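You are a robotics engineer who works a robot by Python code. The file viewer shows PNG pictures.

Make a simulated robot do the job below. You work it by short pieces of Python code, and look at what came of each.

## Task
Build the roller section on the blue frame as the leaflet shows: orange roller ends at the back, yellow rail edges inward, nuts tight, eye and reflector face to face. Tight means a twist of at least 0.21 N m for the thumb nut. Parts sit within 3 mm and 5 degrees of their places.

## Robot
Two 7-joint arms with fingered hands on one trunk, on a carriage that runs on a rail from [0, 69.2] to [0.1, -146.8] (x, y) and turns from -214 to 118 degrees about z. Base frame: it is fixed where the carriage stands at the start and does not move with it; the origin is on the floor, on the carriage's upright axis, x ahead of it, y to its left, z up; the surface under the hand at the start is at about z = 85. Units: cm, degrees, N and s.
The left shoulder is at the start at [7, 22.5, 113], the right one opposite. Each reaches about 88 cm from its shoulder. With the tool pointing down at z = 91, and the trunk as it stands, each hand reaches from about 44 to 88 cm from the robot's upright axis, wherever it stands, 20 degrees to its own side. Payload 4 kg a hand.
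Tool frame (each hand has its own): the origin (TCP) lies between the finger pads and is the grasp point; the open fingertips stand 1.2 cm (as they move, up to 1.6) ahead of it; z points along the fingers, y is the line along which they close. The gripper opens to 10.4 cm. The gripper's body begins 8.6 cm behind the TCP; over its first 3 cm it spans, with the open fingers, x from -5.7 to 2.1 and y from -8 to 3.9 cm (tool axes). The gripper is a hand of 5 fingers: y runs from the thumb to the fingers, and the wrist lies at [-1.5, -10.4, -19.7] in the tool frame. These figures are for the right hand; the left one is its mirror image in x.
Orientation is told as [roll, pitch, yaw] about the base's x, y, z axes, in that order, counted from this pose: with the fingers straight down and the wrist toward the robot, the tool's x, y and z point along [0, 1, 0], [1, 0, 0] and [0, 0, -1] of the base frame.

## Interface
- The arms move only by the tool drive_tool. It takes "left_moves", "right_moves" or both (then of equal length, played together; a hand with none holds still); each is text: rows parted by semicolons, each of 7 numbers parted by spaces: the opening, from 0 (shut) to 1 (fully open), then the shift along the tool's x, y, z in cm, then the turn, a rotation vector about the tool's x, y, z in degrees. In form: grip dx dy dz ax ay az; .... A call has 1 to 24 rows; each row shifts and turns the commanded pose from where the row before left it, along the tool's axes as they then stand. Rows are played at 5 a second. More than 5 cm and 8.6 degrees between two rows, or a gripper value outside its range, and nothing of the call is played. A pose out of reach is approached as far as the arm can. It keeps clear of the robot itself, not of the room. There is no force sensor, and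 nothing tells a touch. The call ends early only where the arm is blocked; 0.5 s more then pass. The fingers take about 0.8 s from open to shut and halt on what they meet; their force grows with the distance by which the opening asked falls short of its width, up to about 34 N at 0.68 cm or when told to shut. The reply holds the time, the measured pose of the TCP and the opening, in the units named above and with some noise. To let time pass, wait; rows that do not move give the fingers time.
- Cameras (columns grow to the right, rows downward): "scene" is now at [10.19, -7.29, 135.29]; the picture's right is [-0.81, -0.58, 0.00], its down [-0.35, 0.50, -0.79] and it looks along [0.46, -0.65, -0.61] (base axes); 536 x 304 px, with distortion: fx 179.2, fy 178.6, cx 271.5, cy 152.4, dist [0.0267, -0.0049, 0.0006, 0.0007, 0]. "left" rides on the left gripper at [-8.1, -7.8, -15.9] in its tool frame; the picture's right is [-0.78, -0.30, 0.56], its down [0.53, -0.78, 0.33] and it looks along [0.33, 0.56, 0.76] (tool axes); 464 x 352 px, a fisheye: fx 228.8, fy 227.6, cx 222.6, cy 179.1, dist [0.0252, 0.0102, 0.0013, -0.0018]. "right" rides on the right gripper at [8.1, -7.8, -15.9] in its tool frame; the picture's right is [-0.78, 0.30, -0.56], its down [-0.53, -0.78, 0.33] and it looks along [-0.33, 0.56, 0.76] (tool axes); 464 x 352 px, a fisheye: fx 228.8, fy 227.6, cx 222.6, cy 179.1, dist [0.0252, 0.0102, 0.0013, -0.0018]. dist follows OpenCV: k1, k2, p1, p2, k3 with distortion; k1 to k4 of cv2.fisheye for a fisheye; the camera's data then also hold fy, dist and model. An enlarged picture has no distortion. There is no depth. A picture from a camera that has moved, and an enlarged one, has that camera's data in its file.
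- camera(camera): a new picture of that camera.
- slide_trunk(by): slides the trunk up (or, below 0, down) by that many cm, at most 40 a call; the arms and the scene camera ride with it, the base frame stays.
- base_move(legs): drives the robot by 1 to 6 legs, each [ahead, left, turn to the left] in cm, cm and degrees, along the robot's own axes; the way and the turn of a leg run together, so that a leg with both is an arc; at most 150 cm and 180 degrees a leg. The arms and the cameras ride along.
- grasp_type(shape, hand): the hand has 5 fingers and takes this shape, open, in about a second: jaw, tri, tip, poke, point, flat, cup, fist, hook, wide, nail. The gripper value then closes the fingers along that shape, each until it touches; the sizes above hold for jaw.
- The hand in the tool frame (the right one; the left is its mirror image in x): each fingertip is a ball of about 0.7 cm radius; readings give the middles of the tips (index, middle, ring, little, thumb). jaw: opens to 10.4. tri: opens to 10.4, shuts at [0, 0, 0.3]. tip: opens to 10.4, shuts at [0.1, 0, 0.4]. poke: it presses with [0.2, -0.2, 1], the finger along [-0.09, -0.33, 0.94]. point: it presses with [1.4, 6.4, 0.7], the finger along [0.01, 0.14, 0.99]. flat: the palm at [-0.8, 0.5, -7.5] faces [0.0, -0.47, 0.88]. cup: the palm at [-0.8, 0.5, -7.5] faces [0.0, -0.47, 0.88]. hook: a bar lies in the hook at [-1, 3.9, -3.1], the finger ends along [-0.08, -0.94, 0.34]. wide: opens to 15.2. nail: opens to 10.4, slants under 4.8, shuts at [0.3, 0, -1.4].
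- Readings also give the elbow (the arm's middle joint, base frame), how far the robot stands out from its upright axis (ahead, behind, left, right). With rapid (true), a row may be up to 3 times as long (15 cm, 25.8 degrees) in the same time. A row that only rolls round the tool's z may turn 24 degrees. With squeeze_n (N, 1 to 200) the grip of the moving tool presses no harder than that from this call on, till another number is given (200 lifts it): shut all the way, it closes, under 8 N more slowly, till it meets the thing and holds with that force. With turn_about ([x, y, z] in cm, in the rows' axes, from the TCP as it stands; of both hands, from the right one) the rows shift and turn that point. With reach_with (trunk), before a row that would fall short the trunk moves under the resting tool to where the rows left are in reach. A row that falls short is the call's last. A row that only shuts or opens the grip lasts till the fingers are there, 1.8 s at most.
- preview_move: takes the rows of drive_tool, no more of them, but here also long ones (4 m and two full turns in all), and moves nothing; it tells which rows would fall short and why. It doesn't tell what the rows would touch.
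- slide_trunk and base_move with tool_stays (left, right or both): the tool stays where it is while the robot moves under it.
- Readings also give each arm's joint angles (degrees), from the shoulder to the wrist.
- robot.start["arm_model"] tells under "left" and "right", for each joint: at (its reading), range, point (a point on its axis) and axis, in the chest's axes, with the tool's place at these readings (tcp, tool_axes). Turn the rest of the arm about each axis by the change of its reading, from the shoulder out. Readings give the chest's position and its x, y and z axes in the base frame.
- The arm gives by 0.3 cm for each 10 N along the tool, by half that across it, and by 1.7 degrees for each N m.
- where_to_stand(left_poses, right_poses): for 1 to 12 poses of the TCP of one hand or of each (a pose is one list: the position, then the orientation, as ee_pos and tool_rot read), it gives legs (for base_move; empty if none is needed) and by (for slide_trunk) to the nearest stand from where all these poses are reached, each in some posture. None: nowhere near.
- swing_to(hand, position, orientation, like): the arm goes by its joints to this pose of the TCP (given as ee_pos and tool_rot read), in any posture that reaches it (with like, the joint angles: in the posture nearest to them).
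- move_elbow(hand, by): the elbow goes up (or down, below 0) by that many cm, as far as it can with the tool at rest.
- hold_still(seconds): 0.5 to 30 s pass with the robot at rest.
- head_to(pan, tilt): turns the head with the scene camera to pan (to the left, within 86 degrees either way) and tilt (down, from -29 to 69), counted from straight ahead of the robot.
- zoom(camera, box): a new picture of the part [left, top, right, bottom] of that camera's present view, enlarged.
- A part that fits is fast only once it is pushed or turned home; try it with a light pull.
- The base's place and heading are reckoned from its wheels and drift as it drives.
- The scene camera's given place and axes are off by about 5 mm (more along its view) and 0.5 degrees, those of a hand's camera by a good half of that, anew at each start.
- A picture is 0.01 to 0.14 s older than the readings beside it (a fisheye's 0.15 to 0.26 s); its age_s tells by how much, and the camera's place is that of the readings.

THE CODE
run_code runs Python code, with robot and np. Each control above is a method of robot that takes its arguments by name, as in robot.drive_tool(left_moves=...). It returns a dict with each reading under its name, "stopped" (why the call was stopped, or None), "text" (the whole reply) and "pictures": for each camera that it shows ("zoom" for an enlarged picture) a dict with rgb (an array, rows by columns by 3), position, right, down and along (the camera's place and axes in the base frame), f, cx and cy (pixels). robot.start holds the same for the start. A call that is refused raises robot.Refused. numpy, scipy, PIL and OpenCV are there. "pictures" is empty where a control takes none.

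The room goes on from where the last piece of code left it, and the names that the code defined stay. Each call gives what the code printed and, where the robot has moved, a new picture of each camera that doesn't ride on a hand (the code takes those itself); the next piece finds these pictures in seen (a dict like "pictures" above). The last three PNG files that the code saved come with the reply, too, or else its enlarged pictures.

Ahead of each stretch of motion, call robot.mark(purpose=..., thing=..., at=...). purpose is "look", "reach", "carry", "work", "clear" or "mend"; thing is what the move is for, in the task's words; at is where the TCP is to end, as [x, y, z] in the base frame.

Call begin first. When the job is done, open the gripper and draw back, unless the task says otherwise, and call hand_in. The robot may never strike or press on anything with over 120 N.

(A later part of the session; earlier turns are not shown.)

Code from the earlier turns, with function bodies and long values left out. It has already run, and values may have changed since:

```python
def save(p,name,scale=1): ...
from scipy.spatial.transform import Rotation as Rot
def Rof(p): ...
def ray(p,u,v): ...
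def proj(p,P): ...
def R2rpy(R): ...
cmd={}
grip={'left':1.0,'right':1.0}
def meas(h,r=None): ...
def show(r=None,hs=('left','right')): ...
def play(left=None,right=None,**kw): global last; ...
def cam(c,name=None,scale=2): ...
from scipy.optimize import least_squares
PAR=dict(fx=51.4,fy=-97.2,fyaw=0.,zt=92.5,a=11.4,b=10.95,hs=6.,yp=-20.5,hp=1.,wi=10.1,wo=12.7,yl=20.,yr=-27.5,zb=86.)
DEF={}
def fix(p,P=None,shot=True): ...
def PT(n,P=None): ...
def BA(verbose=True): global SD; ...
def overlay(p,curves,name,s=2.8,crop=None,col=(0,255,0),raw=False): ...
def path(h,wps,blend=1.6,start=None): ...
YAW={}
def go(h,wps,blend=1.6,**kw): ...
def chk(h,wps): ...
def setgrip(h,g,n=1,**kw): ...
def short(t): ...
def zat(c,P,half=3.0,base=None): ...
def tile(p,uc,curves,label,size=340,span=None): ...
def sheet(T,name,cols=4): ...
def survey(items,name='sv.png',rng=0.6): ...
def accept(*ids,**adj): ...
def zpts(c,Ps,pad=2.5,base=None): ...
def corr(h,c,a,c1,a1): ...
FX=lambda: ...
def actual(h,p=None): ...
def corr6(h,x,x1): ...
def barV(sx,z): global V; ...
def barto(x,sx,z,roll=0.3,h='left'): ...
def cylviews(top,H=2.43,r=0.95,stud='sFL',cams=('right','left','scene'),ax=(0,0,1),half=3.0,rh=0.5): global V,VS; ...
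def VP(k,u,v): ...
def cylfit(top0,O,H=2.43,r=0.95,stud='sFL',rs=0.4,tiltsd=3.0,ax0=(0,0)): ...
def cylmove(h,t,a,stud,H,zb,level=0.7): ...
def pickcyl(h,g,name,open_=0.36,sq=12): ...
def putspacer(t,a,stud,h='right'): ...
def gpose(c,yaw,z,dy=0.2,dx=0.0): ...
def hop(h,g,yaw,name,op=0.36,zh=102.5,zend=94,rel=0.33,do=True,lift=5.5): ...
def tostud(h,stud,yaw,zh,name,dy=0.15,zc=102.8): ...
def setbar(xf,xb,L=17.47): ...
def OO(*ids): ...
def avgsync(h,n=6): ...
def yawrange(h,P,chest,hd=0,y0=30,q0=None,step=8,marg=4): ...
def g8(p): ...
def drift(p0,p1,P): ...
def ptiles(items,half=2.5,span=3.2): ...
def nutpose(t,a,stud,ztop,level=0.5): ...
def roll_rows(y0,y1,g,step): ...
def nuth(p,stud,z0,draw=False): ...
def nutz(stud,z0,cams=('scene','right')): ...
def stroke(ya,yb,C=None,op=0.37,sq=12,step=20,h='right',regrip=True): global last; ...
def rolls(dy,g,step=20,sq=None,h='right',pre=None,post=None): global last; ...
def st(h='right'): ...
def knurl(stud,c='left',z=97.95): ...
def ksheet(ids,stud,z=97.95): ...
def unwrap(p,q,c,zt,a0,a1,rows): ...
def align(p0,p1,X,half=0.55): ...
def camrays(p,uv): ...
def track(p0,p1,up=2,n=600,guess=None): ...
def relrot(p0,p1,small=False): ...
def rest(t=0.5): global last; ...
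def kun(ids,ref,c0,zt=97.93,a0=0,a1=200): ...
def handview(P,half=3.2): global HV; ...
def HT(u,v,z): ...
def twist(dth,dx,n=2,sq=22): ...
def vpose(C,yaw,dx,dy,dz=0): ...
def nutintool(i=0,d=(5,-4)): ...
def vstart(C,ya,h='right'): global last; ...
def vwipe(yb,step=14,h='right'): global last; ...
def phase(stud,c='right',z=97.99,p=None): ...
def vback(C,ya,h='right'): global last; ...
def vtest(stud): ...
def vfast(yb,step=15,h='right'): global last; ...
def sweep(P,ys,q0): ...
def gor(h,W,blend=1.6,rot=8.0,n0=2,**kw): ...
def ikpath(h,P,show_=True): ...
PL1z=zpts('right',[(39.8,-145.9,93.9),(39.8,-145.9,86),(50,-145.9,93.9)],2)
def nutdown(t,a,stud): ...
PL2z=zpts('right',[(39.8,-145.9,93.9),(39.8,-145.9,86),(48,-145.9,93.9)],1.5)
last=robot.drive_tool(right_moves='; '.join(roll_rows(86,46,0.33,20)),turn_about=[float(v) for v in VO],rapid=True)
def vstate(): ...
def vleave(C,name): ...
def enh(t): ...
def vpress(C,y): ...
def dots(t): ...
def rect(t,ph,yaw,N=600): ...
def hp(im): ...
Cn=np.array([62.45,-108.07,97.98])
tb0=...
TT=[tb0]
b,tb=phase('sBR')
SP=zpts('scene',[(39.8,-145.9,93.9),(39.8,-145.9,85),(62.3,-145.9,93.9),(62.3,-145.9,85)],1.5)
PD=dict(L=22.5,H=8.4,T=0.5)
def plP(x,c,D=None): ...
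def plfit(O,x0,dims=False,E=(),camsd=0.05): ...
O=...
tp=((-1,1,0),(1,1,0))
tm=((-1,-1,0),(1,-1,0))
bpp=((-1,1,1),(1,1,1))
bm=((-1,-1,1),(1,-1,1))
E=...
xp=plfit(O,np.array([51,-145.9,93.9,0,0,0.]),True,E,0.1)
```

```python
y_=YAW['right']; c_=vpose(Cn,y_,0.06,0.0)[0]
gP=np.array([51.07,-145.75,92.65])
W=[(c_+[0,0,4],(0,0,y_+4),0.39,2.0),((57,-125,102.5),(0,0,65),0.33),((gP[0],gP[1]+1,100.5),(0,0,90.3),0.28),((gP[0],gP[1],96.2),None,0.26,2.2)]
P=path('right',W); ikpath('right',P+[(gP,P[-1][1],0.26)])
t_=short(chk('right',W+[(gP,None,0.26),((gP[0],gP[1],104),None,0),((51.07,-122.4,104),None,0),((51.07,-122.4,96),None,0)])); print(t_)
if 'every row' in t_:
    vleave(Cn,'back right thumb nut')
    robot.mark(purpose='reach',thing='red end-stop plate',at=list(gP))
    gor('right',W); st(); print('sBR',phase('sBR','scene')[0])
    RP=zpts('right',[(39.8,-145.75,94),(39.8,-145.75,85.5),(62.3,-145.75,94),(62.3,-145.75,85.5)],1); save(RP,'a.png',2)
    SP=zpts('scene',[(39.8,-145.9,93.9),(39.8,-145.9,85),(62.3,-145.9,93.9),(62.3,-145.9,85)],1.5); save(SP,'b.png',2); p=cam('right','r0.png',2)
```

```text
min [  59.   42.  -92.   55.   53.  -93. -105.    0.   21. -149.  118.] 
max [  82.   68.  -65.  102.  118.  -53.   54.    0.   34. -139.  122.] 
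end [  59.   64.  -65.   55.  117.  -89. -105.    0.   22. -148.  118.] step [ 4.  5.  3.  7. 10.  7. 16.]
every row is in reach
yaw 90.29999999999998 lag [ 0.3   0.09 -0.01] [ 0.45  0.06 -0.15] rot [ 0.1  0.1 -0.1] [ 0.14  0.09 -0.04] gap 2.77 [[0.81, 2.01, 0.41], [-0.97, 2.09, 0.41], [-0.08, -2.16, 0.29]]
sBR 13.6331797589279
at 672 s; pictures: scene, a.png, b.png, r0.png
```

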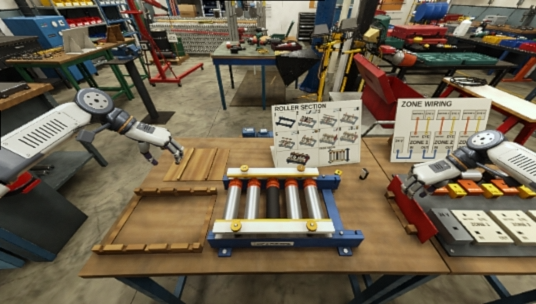

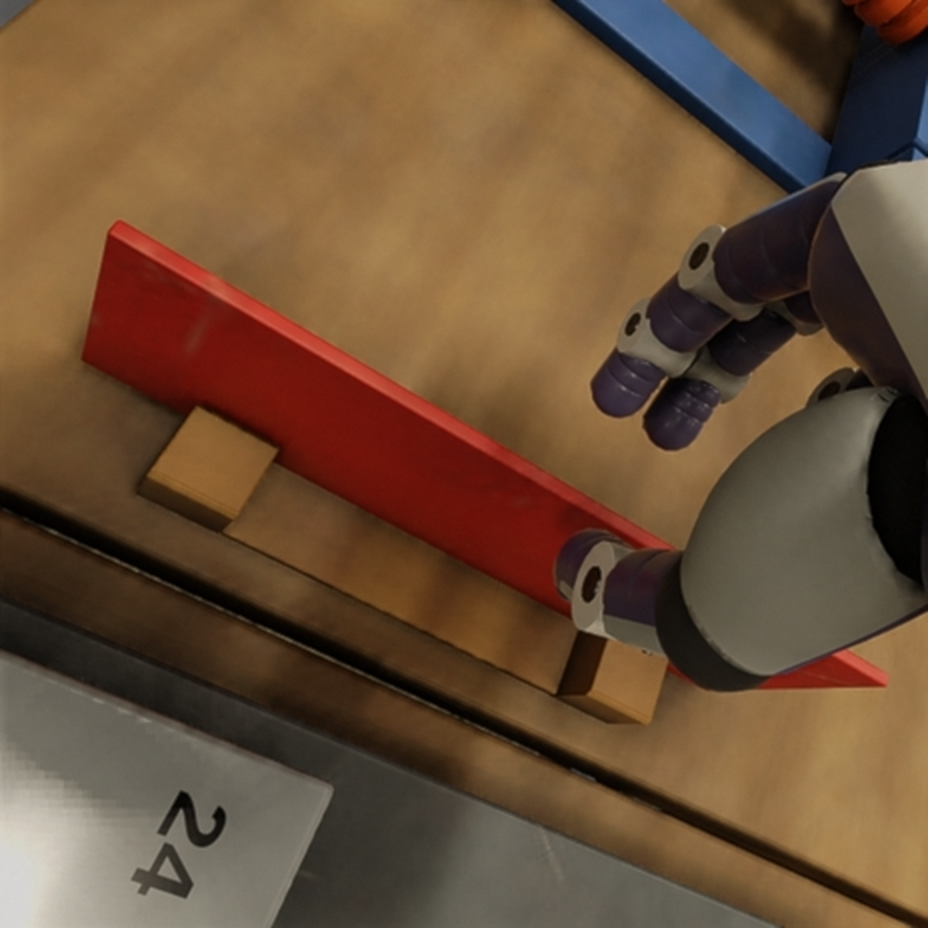

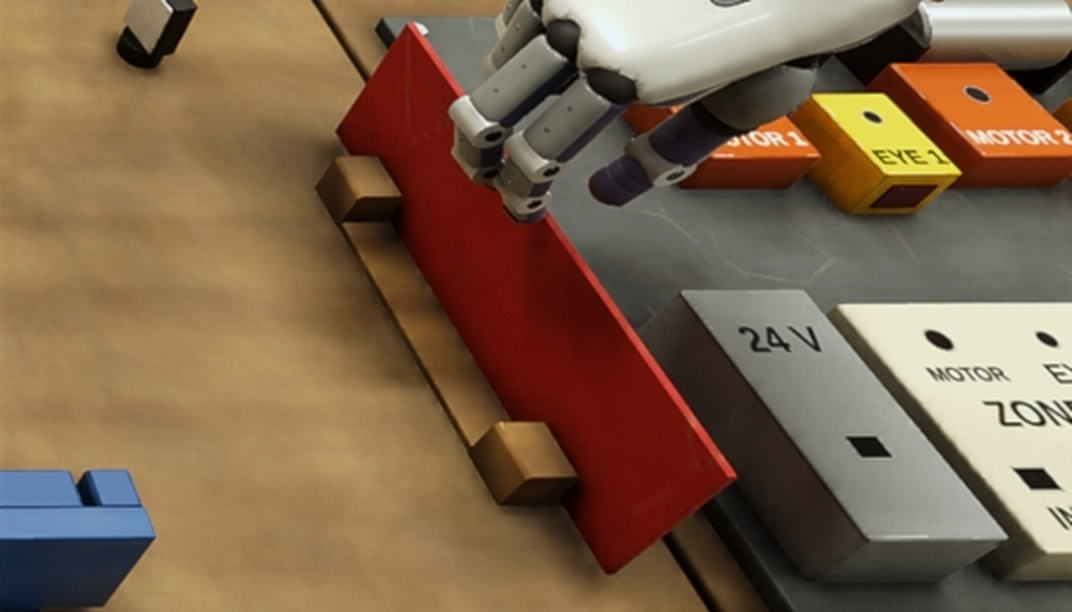

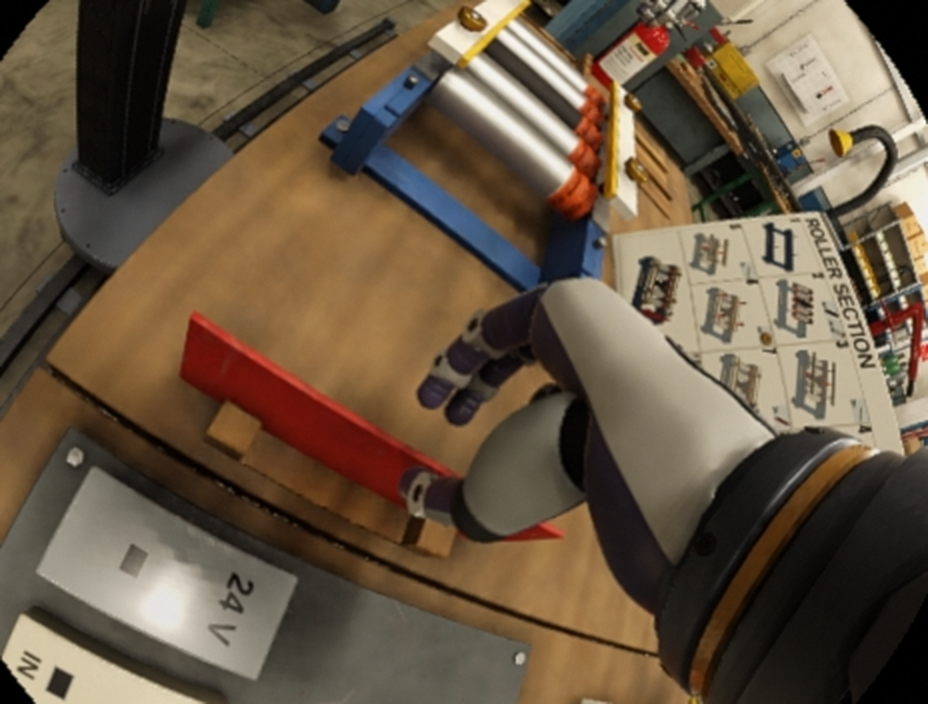

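```python
import inspect
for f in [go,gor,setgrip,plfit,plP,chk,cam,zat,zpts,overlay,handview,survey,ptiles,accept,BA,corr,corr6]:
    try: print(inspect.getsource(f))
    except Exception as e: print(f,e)
show(['right','left'])
print(xp, PD)
```

```text
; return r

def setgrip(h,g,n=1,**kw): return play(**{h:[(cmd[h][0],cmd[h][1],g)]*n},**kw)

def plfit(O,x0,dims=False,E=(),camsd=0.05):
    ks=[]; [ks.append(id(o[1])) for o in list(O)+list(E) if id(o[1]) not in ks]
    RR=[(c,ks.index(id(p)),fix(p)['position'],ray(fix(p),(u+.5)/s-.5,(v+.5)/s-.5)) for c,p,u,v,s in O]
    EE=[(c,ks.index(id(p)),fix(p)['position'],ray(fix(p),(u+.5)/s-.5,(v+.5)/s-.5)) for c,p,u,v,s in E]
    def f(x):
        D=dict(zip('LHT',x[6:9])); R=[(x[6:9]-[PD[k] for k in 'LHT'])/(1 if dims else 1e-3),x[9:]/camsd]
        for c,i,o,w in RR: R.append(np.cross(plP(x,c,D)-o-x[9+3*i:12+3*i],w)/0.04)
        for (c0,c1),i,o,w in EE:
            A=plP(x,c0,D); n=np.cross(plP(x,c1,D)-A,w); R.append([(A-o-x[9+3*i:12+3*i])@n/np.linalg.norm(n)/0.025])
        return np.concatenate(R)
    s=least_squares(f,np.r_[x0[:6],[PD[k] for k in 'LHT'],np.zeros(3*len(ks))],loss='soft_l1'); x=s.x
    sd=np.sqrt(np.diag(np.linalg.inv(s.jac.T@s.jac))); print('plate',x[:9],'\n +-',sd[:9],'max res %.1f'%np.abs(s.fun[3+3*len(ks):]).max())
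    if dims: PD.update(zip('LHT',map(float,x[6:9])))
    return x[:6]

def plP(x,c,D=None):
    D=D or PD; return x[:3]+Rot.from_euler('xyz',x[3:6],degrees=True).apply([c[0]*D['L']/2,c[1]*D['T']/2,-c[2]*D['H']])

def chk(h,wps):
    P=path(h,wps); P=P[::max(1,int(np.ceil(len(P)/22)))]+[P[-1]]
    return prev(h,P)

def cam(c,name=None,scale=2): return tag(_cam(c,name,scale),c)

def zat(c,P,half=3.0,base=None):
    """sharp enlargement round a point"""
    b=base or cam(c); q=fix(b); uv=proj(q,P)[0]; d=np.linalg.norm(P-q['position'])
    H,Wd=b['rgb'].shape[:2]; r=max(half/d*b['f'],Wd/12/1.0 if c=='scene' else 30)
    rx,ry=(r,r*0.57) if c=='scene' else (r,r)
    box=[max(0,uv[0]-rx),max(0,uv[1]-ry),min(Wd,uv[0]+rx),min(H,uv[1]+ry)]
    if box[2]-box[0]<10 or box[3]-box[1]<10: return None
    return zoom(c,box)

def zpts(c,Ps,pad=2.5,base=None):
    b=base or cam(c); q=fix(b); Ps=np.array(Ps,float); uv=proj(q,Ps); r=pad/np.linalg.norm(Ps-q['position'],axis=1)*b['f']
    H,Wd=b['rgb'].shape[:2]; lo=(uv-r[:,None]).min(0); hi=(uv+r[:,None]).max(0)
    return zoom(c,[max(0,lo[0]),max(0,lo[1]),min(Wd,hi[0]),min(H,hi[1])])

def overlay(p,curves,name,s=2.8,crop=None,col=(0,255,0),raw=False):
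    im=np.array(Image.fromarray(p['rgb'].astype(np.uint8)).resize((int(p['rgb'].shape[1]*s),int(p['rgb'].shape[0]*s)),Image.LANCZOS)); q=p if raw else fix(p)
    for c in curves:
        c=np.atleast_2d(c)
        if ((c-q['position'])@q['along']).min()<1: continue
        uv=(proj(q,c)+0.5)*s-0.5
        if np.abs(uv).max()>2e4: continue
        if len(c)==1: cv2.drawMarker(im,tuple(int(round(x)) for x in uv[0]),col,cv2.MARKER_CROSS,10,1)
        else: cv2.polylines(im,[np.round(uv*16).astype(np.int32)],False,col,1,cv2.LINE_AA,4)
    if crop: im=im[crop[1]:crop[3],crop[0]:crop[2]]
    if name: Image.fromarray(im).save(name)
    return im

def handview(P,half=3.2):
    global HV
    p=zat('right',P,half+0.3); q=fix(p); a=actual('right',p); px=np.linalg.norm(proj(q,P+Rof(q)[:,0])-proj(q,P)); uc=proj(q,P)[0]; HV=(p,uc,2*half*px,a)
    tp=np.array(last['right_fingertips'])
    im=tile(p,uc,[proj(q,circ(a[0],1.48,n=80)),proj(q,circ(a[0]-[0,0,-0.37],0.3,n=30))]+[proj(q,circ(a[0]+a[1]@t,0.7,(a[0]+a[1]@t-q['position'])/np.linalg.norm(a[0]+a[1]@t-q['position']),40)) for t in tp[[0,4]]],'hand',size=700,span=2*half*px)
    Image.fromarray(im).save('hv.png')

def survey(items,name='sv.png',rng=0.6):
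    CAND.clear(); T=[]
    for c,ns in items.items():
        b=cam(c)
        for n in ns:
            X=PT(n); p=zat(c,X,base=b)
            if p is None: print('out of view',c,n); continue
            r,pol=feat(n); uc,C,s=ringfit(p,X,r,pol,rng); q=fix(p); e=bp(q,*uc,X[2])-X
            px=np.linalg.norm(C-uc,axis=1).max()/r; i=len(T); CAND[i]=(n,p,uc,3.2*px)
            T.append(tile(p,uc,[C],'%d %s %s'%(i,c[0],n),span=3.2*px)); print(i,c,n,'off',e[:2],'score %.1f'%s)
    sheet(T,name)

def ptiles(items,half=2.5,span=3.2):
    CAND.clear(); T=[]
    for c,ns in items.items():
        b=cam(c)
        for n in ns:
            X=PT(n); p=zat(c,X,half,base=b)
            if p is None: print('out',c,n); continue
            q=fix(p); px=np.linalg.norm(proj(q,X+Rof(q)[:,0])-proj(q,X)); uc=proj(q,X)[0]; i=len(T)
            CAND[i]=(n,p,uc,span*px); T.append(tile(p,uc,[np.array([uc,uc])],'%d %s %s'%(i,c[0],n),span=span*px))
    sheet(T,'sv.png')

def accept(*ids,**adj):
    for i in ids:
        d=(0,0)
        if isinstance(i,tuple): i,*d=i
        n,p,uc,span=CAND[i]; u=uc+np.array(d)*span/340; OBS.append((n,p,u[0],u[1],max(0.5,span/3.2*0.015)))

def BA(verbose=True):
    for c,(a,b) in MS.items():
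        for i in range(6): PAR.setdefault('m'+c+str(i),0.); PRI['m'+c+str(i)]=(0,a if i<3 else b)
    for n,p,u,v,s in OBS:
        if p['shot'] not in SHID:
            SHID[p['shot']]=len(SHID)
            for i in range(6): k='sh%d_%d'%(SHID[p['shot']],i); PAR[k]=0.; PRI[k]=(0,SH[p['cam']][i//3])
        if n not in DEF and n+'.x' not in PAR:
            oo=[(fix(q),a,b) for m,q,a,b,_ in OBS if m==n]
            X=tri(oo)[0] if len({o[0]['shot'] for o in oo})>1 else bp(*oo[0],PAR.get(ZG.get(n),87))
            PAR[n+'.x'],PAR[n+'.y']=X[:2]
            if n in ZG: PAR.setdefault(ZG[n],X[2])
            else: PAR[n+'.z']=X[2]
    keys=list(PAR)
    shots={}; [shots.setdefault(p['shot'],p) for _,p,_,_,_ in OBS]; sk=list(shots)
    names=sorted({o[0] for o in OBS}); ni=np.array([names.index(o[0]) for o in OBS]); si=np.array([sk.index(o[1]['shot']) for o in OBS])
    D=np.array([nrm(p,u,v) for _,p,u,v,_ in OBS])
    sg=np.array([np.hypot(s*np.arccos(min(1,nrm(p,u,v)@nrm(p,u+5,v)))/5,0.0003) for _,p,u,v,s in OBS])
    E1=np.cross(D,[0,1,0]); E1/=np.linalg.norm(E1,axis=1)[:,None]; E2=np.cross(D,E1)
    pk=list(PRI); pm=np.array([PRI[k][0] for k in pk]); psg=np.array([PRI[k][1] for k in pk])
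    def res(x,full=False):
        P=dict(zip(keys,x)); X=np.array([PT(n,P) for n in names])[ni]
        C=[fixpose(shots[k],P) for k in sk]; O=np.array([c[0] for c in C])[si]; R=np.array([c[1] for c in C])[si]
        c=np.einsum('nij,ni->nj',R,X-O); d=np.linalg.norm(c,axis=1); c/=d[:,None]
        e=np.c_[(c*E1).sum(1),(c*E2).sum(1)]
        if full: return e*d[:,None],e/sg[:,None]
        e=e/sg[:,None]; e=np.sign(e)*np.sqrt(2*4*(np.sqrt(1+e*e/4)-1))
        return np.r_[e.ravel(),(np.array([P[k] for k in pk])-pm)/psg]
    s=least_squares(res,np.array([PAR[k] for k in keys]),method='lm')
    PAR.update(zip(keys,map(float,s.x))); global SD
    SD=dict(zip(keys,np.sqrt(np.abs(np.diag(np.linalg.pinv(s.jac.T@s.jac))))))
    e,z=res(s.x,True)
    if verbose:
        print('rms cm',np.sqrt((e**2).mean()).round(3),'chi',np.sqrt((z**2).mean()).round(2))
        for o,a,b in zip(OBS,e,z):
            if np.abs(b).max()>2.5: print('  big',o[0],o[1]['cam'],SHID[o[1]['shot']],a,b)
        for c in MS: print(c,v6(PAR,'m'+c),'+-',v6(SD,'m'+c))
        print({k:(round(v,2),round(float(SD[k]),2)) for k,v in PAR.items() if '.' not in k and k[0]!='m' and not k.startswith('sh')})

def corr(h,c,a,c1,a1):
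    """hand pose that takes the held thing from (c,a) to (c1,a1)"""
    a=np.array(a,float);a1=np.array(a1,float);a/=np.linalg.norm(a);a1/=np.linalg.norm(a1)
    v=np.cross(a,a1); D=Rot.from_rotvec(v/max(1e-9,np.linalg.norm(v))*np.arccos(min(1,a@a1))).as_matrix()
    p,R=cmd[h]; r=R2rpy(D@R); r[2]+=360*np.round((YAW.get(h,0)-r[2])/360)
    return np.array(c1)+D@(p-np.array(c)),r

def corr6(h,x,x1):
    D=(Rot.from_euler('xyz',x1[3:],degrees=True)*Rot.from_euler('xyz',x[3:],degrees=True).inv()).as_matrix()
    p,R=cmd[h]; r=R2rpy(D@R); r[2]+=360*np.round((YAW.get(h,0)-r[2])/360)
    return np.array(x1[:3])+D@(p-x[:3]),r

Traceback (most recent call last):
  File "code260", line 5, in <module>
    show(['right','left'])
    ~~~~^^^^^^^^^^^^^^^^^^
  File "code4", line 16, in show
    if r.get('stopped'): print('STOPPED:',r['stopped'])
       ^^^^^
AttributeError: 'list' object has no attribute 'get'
at 672 s; pictures: none, as the robot has not moved
```

```python
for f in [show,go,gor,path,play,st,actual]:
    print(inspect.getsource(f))
show(hs=['right','left']); print(xp,PD); print(cmd['right'],grip)
p=cam('right','r.png'); s=cam('scene','s.png',2); l=cam('left','l.png')
```

```text
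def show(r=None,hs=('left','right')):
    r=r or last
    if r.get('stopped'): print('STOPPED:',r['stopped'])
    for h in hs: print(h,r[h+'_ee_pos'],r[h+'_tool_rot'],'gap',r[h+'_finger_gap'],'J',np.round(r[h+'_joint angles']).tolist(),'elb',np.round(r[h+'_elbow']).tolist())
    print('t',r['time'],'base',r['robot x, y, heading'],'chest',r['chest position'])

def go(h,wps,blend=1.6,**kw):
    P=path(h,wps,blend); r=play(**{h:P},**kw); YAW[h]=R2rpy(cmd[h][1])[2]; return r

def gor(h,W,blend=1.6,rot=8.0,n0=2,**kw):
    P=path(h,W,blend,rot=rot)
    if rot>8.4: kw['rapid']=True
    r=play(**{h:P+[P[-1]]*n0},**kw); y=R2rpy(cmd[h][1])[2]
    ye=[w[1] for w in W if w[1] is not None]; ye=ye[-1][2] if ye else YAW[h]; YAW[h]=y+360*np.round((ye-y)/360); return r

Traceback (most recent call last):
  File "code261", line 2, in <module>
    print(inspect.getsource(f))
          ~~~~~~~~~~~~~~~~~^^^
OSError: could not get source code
at 672 s; pictures: none, as the robot has not moved
```

```python
show(hs=['right','left']); print(xp,PD); print(cmd['right'],grip)
p=cam('right','r.png'); s=cam('scene','s.png',2); l=cam('left','l.png')
```

```text
(h, wps, blend=1.6, start=None, rot=8.0)
right [51.37, -145.66, 96.19] [0.1, 0.1, 90.2] gap 2.77 J [72.0, 65.0, -79.0, 56.0, 123.0, -89.0, -103.0] elb [22.0, -148.0, 121.0]
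left [57.8, -62.0, 105.86] [0.0, -0.2, -79.7] gap 5.23 J [77.0, 59.0, -70.0, 75.0, 115.0, -81.0, -66.0] elb [26.0, -45.0, 122.0]
t 672.1 base [-0.12, -96.33, -0.7] chest [0.14, -96.0, 125.47]
[  51.069 -145.752   93.958    0.097   -0.416    0.274] {'L': 22.55089168133946, 'H': 8.339080534472647, 'T': 0.371593222651645}
(array([  51.07, -145.75,   96.2 ]), array([[-1.   , -0.005,  0.   ],
       [-0.005,  1.   ,  0.   ],
       [ 0.   ,  0.   , -1.   ]])) {'left': 0.5, 'right': 0.25999999999999995}
at 672 s; pictures: r.png, s.png, l.png
```

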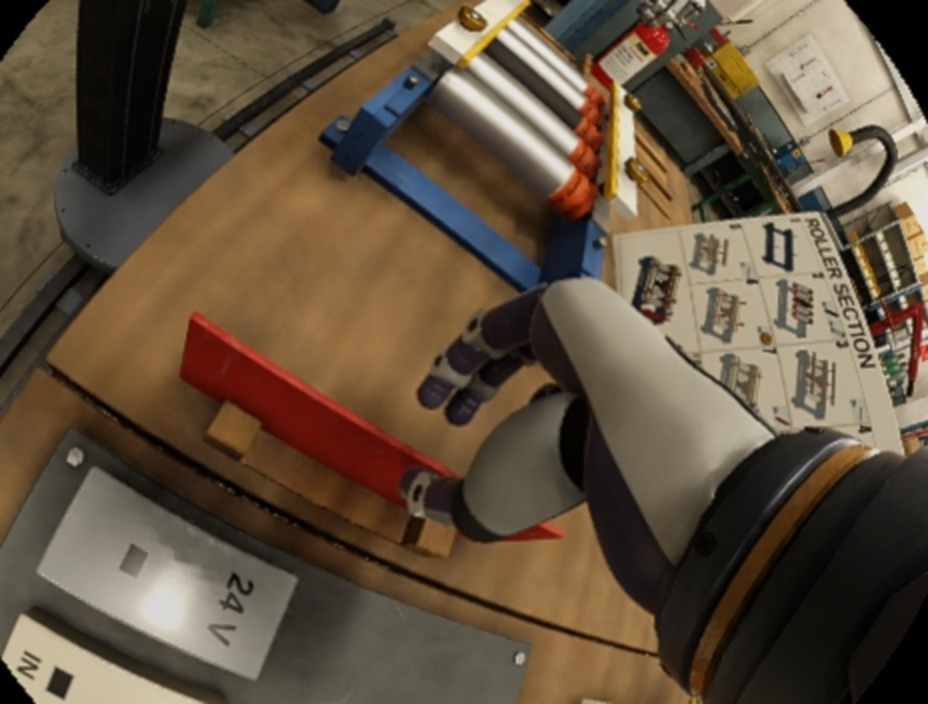

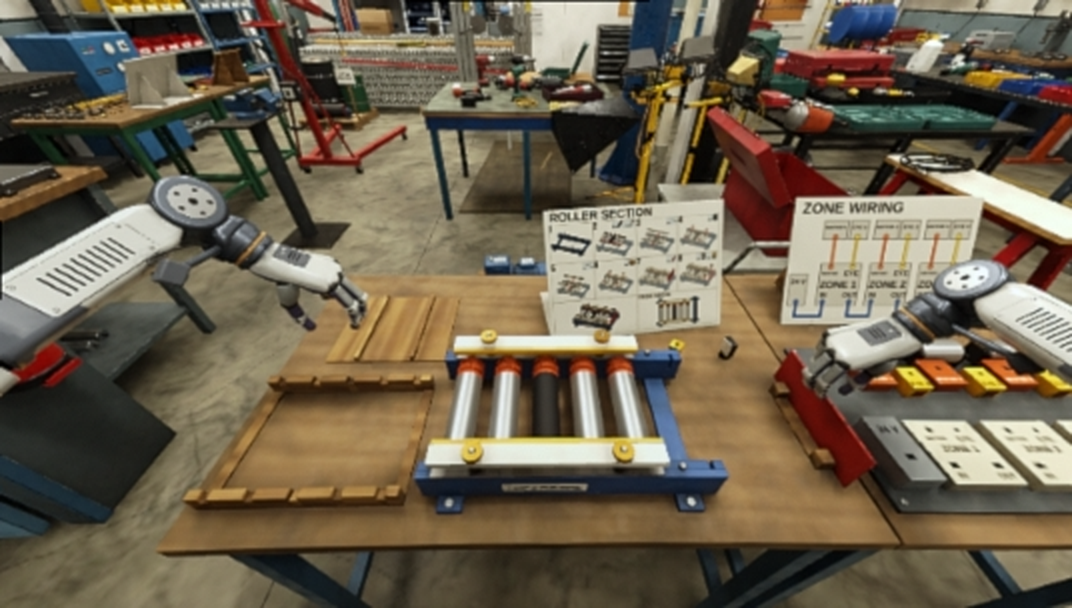

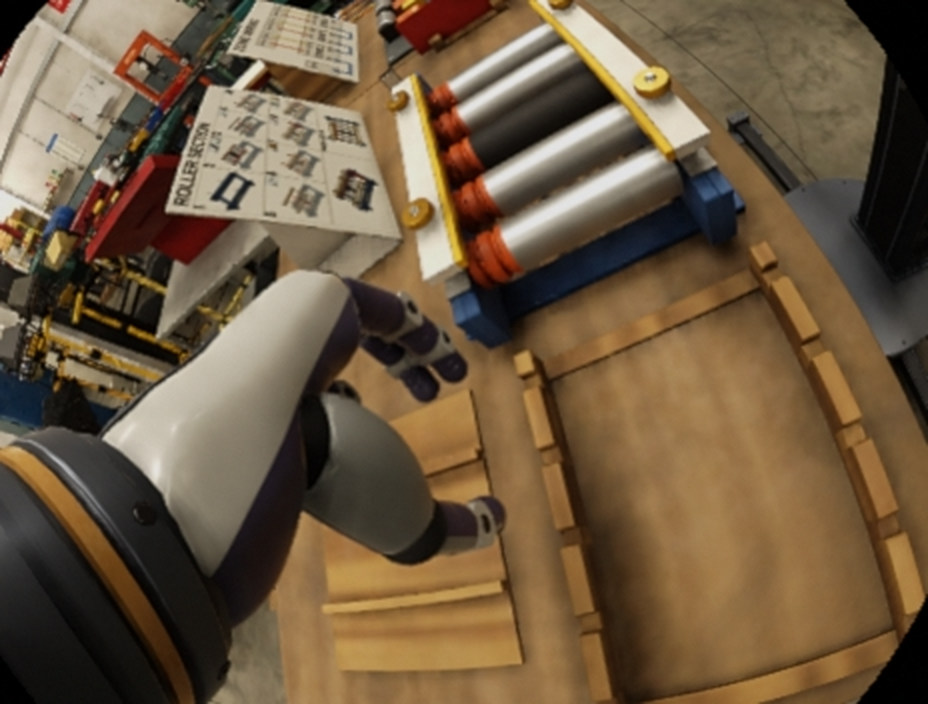

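```python
def plcur(x,D=None):
    cs=[(-1,-1),(1,-1),(1,1),(-1,1),(-1,-1)]
    C=[]
    for t in (0,1):
        pts=np.array([plP(x,(a,b,t),D) for a,b in cs]); C.append(np.concatenate([np.linspace(pts[i],pts[i+1],15) for i in range(4)]))
    for a,b in cs[:4]: C.append(np.linspace(plP(x,(a,b,0),D),plP(x,(a,b,1),D),8))
    return C
a=actual('right'); print(a[0],R2rpy(a[1])); st()
tp=np.array(last['right_fingertips']); TW=a[0]+tp@a[1].T; print(TW)
overlay(RP,plcur(xp)+[t for t in TW[[0,1,4]]],'a.png',2)
overlay(SP,plcur(xp)+[t for t in TW[[0,1,4]]],'b.png',2)
```

```text
[  51.517 -145.687   96.052] [ 0.143  0.091 90.265]
yaw 90.29999999999998 lag [ 0.3   0.09 -0.01] [ 0.45  0.06 -0.15] rot [ 0.1  0.1 -0.1] [ 0.14  0.09 -0.04] gap 2.77 [[0.81, 2.01, 0.41], [-0.97, 2.09, 0.41], [-0.08, -2.16, 0.29]]
[[  50.697 -143.682   95.641]
 [  52.477 -143.593   95.636]
 [  54.025 -146.477  101.587]
 [  55.086 -146.441  102.225]
 [  51.607 -147.847   95.765]]
at 672 s; pictures: a.png, b.png
```

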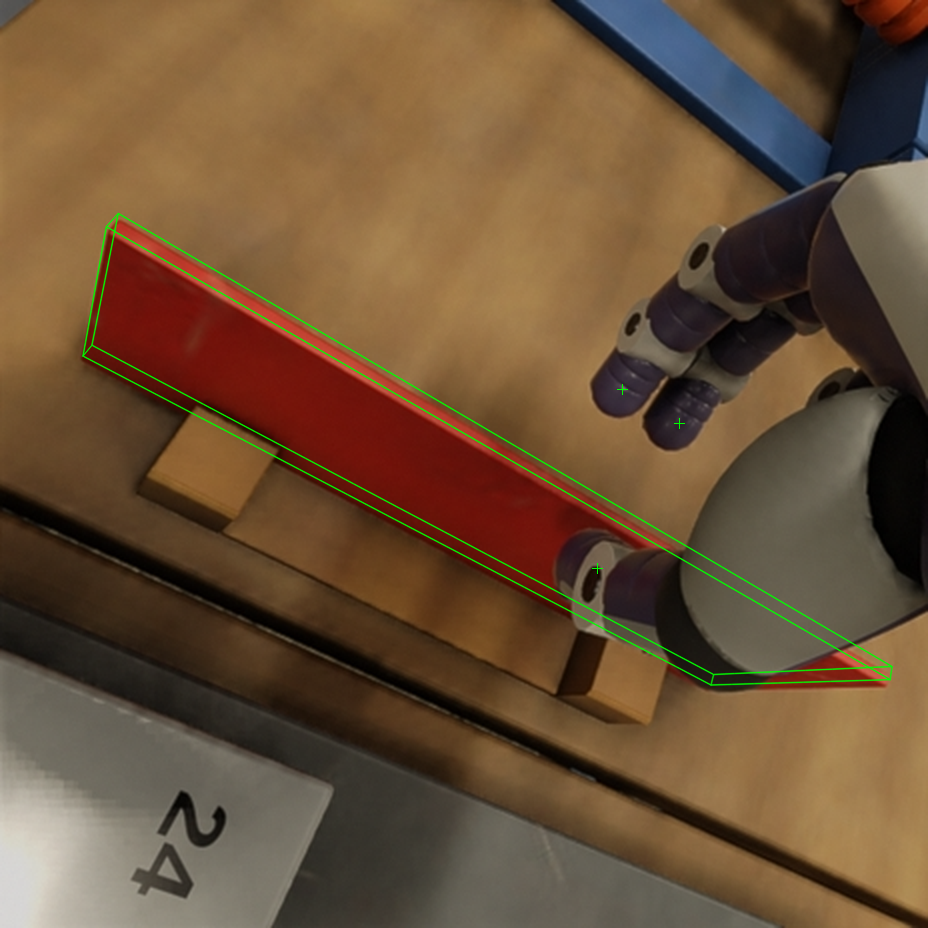

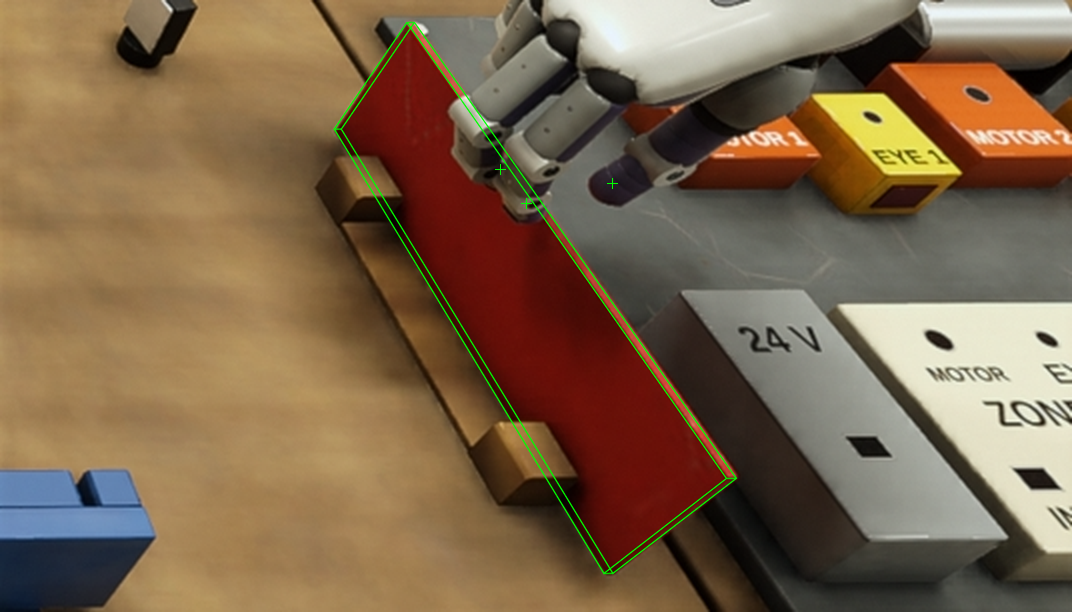

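```python
gP=np.array([50.65,-145.80,92.75])
robot.mark(purpose='reach',thing='red end-stop plate',at=gP.tolist())
P=path('right',[(gP,[0,0,90.25],0.22,1.5)])
play(right=P)
setgrip('right',0,squeeze_n=25); rest(0.5)
show(hs=['right']); st()
RP2=zpts('right',[plP(xp,c) for c in [(-1,0,0),(1,0,0),(-1,0,1),(1,0,1)]],pad=1.5); overlay(RP2,plcur(xp),'a.png',2)
SP2=zpts('scene',[plP(xp,c) for c in [(-1,0,0),(1,0,0),(-1,0,1),(1,0,1)]],pad=1.5); overlay(SP2,plcur(xp),'b.png',2)
```

```text
right [50.96, -145.69, 92.49] [0.2, 0.1, 90.2] gap 0.0 J [68.0, 64.0, -79.0, 54.0, 123.0, -86.0, -106.0] elb [22.0, -148.0, 119.0]
t 675.3 base [-0.12, -96.33, -0.7] chest [0.17, -96.01, 125.47]
yaw 90.29999999999998 lag [ 0.31  0.11 -0.26] [ 0.37  0.09 -0.18] rot [ 0.2  0.1 -0.1] [0.16 0.1  0.03] gap 0.0 [[1.03, 0.39, 0.41], [-1.0, 0.54, 0.33], [0.07, -0.83, 0.28]]
at 675 s; pictures: scene, a.png, b.png
```

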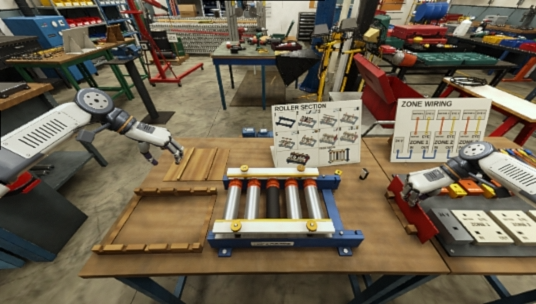

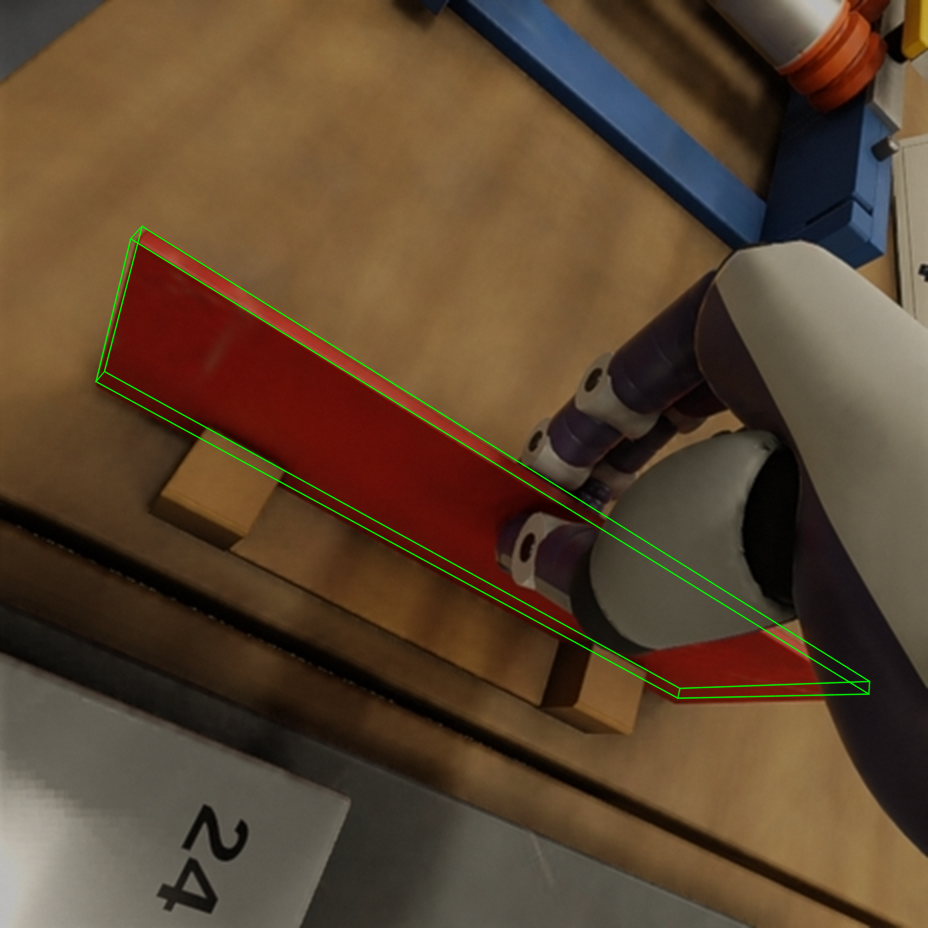

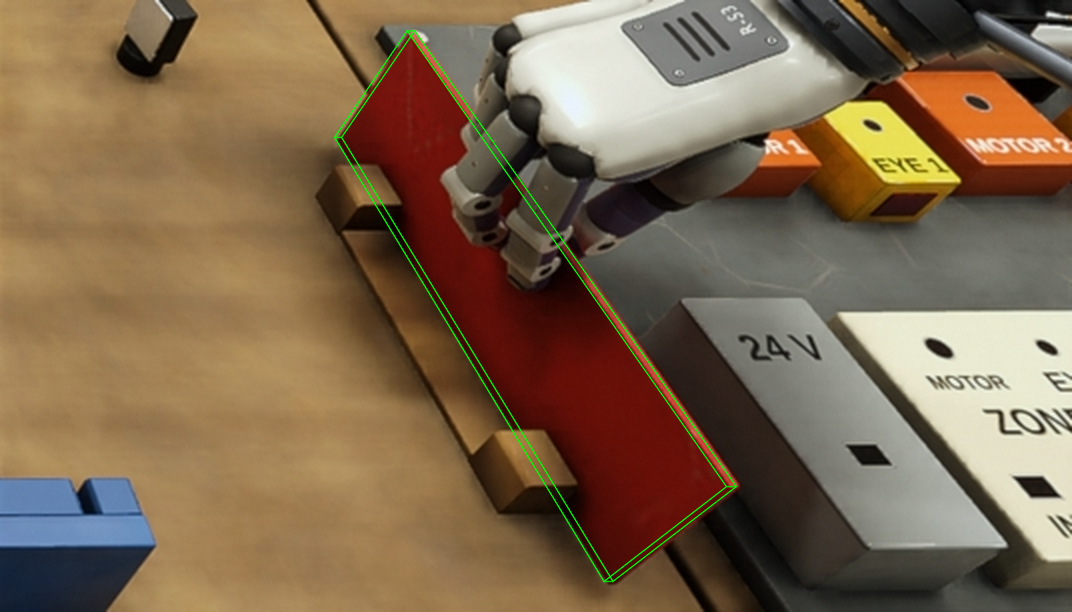

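```python
p0=cmd['right'][0].copy()
T=np.array([p0[0],-127.0,101.6])
W=[(p0+[0,0,1.0],None,0,0.7),(p0+[0,0,4.5],None,0,1.5),(p0+[0,2.0,8.3],None,0,2.5),(T,None,0,3)]
print(short(chk('right',W)) if False else chk('right',W))
robot.mark(purpose='carry',thing='red end-stop plate',at=T.tolist())
gor('right',W)
show(hs=['right']); st()
x1=xp.copy(); x1[:3]+=T-p0
CS=[(-1,0,0),(1,0,0),(-1,0,1),(1,0,1)]
RP3=zpts('right',[plP(x1,c) for c in CS],pad=1.5); overlay(RP3,plcur(x1),'a.png',2)
SP3=zpts('scene',[plP(x1,c) for c in CS],pad=1.5); overlay(SP3,plcur(x1),'b.png',2)
```

```text
every row is in reach
right fingertips at the last pose, as now bent (base frame): [[49.9, -126.4, 101.2], [51.9, -126.3, 101.2], [53.5, -127.5, 107.7], [54.6, -127.6, 108.2], [50.9, -127.6, 101.3]]
right [51.01, -126.66, 101.68] [0.2, 0.2, 90.2] gap 0.0 J [80.0, 65.0, -82.0, 90.0, 120.0, -75.0, -71.0] elb [23.0, -149.0, 122.0]
t 678.4 base [-0.12, -96.33, -0.7] chest [0.14, -96.11, 124.84]
yaw 90.25000000000001 lag [0.36 0.34 0.08] [0.5  0.34 0.1 ] rot [ 0.2   0.2  -0.05] [0.09 0.13 0.03] gap 0.0 [[0.79, 0.51, 0.35], [-1.07, 0.49, 0.41], [-0.02, -0.79, 0.28]]
at 678 s; pictures: scene, a.png, b.png
```

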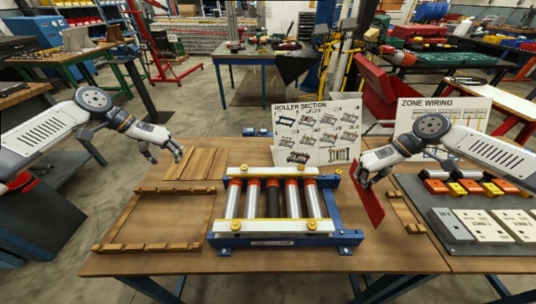

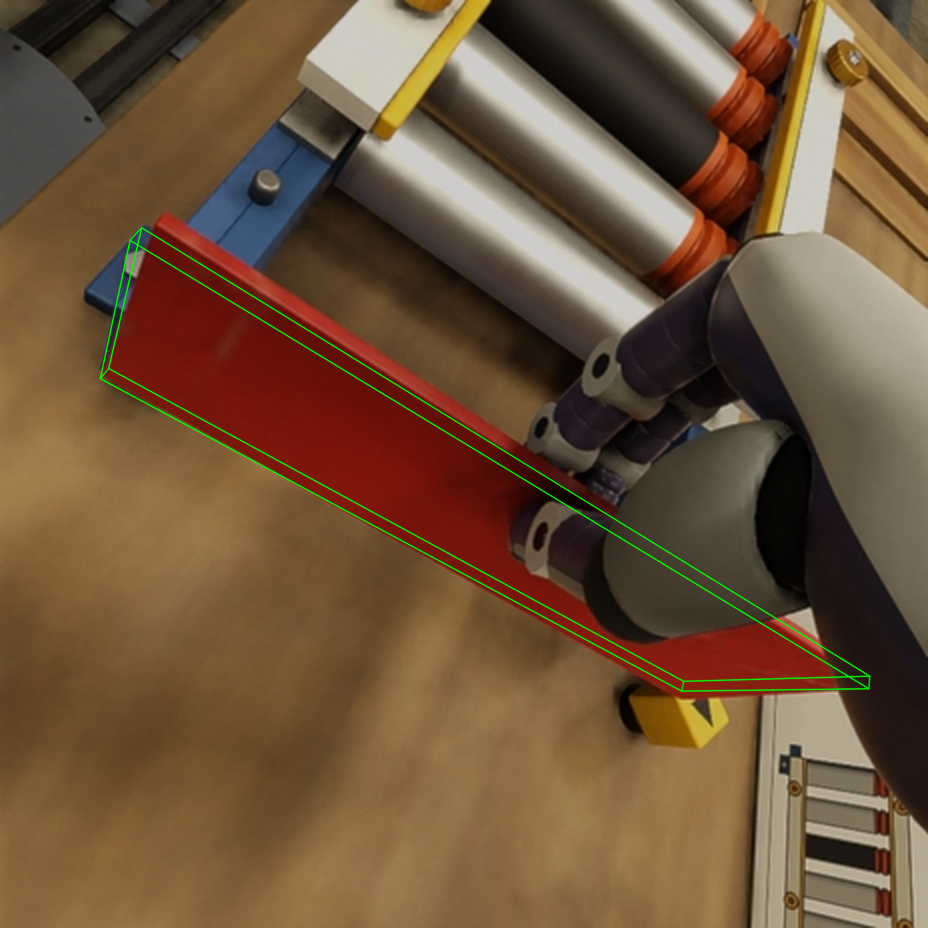

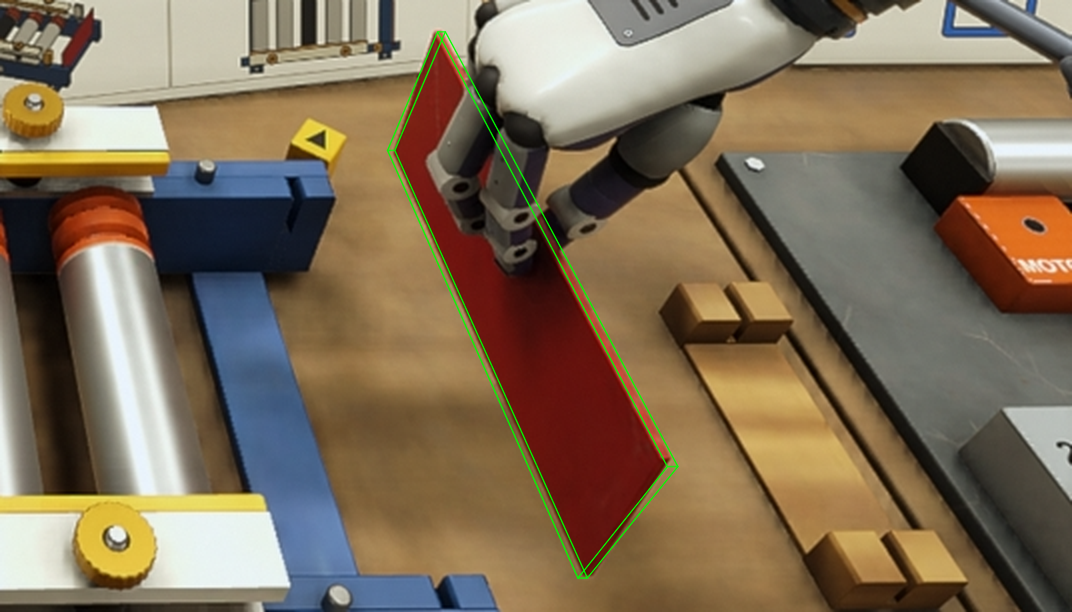

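```python
survey({'scene':['pF','pB','sFR','sBR'],'right':['pF','sBL']})
print([k for k in DEF])
```

```text
0 scene pF off [-0.008  0.002] score 8.9
1 scene pB off [-0.045  0.033] score 7.9
2 scene sFR off [-0.001 -0.001] score 10.3
3 scene sBR off [ 0.015 -0.001] score 8.4
4 right pF off [0.118 0.163] score 5.2
5 right sBL off [-0.021 -0.409] score 7.2
['pF', 'sFL', 'cFLi', 'cFLib', 'cFLo', 'cFLob', 'sFR', 'cFRi', 'cFRib', 'cFRo', 'cFRob', 'pB', 'sBL', 'cBLi', 'cBLib', 'cBLo', 'cBLob', 'sBR', 'cBRi', 'cBRib', 'cBRo', 'cBRob', 'bFL', 'bFR', 'bBL', 'bBR']
at 678 s; pictures: sv.png
```

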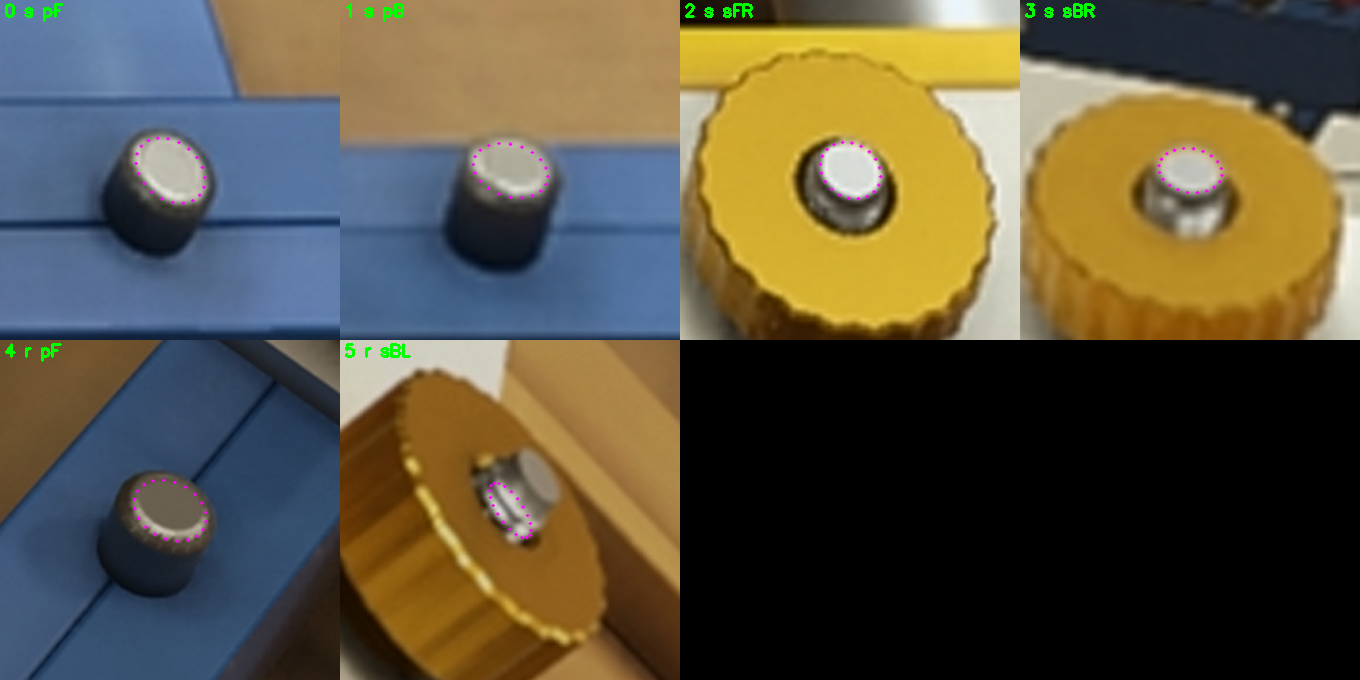

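```python
accept(0,1,2,3,(4,1,-4),(5,27,-31)); BA(False)
def ctiles(items,x,half=2.2,span=3.2,name='sv.png',model=None):
    global CT2; CT2=[]; T=[]
    for c,cs in items.items():
        b=cam(c)
        for cc in cs:
            X=plP(x,cc); p=zat(c,X,half,base=b)
            if p is None: print('out',c,cc); continue
            q=fix(p); px=np.linalg.norm(proj(q,X+Rof(q)[:,0])-proj(q,X)); uc=proj(q,X)[0]; i=len(T)
            CT2.append((p,uc,span*px)); T.append(tile(p,uc,[proj(q,np.array([plP(x,(cc[0],s,cc[2])) for s in (-1,1)]))],'%d %s %s'%(i,c[0],cc),span=span*px))
    sheet(T,name)
def cob(i,c,u,v):
    p,uc,span=CT2[i]; w=uc+(np.array([u-(i%4)*340,v-(i//4)*340])-169.5)*span/340
    return (c,p,w[0],w[1],1)
x1[1]+=0.3
ctiles({'scene':CS,'right':[CS[0],CS[2],CS[3]]},x1)
```

```text
at 678 s; pictures: sv.png
```

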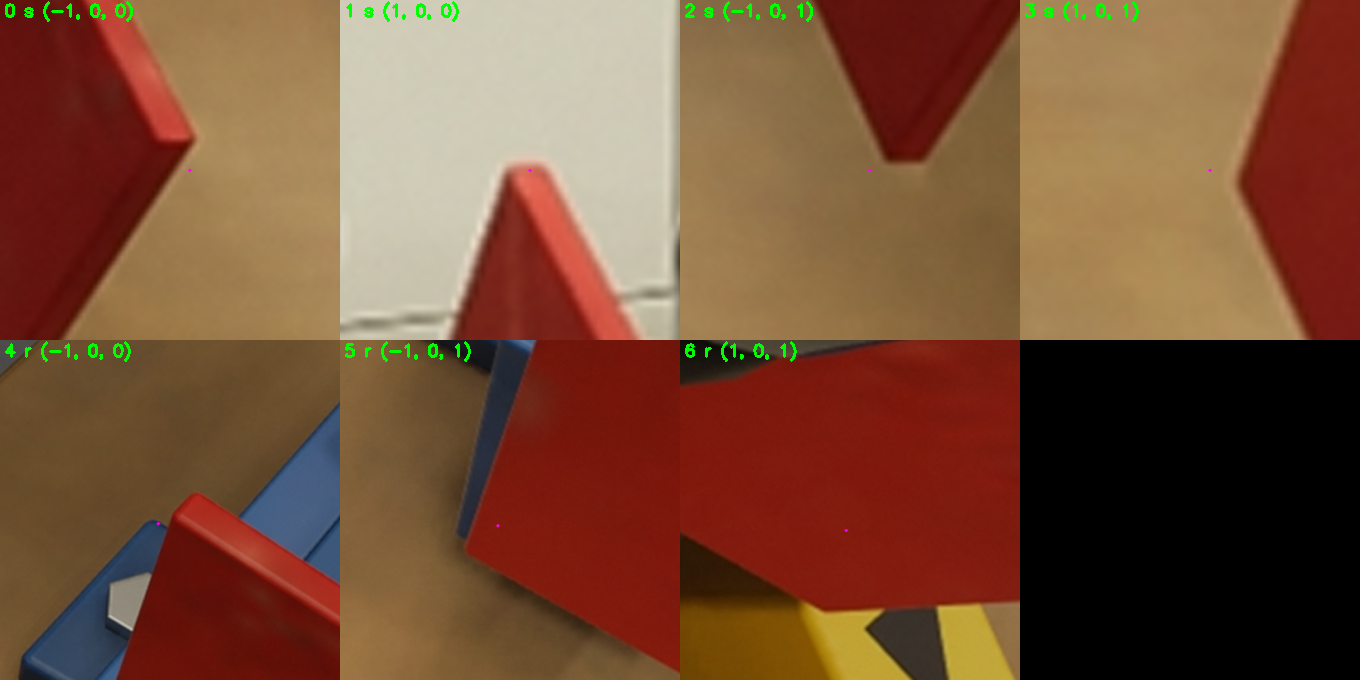

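```python
O=[cob(0,(-1,1,0),157,142),cob(0,(-1,-1,0),197,140),cob(1,(1,1,0),508,164),cob(1,(1,-1,0),548,163),cob(2,(-1,1,1),886,163),cob(2,(-1,-1,1),925,162),cob(3,(1,1,1),1236,182),
   cob(4,(-1,-1,0),173,513),cob(4,(-1,1,0),196,491),cob(5,(-1,-1,1),464,551),cob(6,(1,-1,1),822,611)]
x2=plfit(O,x1,dims=False)
x2d=plfit(O,x1,dims=True); print(PD)
print({k:round(v,2) for k,v in PAR.items() if '.' not in k and k[0]!='m' and not k.startswith('sh')})
for n in ['cFRi','cFRo','cBRi','cBRo','pF','pB']: print(n,PT(n))
```

```text
plate [  51.189 -126.784  102.886   -2.885    0.532   -0.385   22.551    8.339    0.372] 
 +- [0.037 0.043 0.043 0.382 0.173 0.144 0.001 0.001 0.001] max res 0.4
plate [  51.244 -126.802  102.891   -2.802    0.649   -0.441   22.664    8.437    0.363] 
 +- [0.062 0.049 0.068 0.394 0.255 0.154 0.097 0.081 0.031] max res 0.3
{'L': 22.663932299987906, 'H': 8.436972927027231, 'T': 0.36348923779782744}
{'fx': 51.06, 'fy': -97.27, 'fyaw': 0.07, 'zt': 92.28, 'a': 11.39, 'b': 10.78, 'hs': 6.07, 'yp': -20.37, 'hp': 1.08, 'wi': 10.11, 'wo': 12.65, 'yl': 19.82, 'yr': -27.02, 'zb': 86.1, 'zsp': 87.28, 'zbo': 86.5, 'zk': 87.15, 'zr1': 87.83, 'znut': 86.29, 'zr2': 86.04}
cFRi [  40.986 -124.306   92.279]
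cFRo [  38.449 -124.309   92.279]
cBRi [  61.205 -124.282   92.279]
cBRo [  63.741 -124.278   92.279]
pF [  39.693 -117.66    93.364]
pB [  62.482 -117.632   93.364]
at 678 s; pictures: none, as the robot has not moved
```

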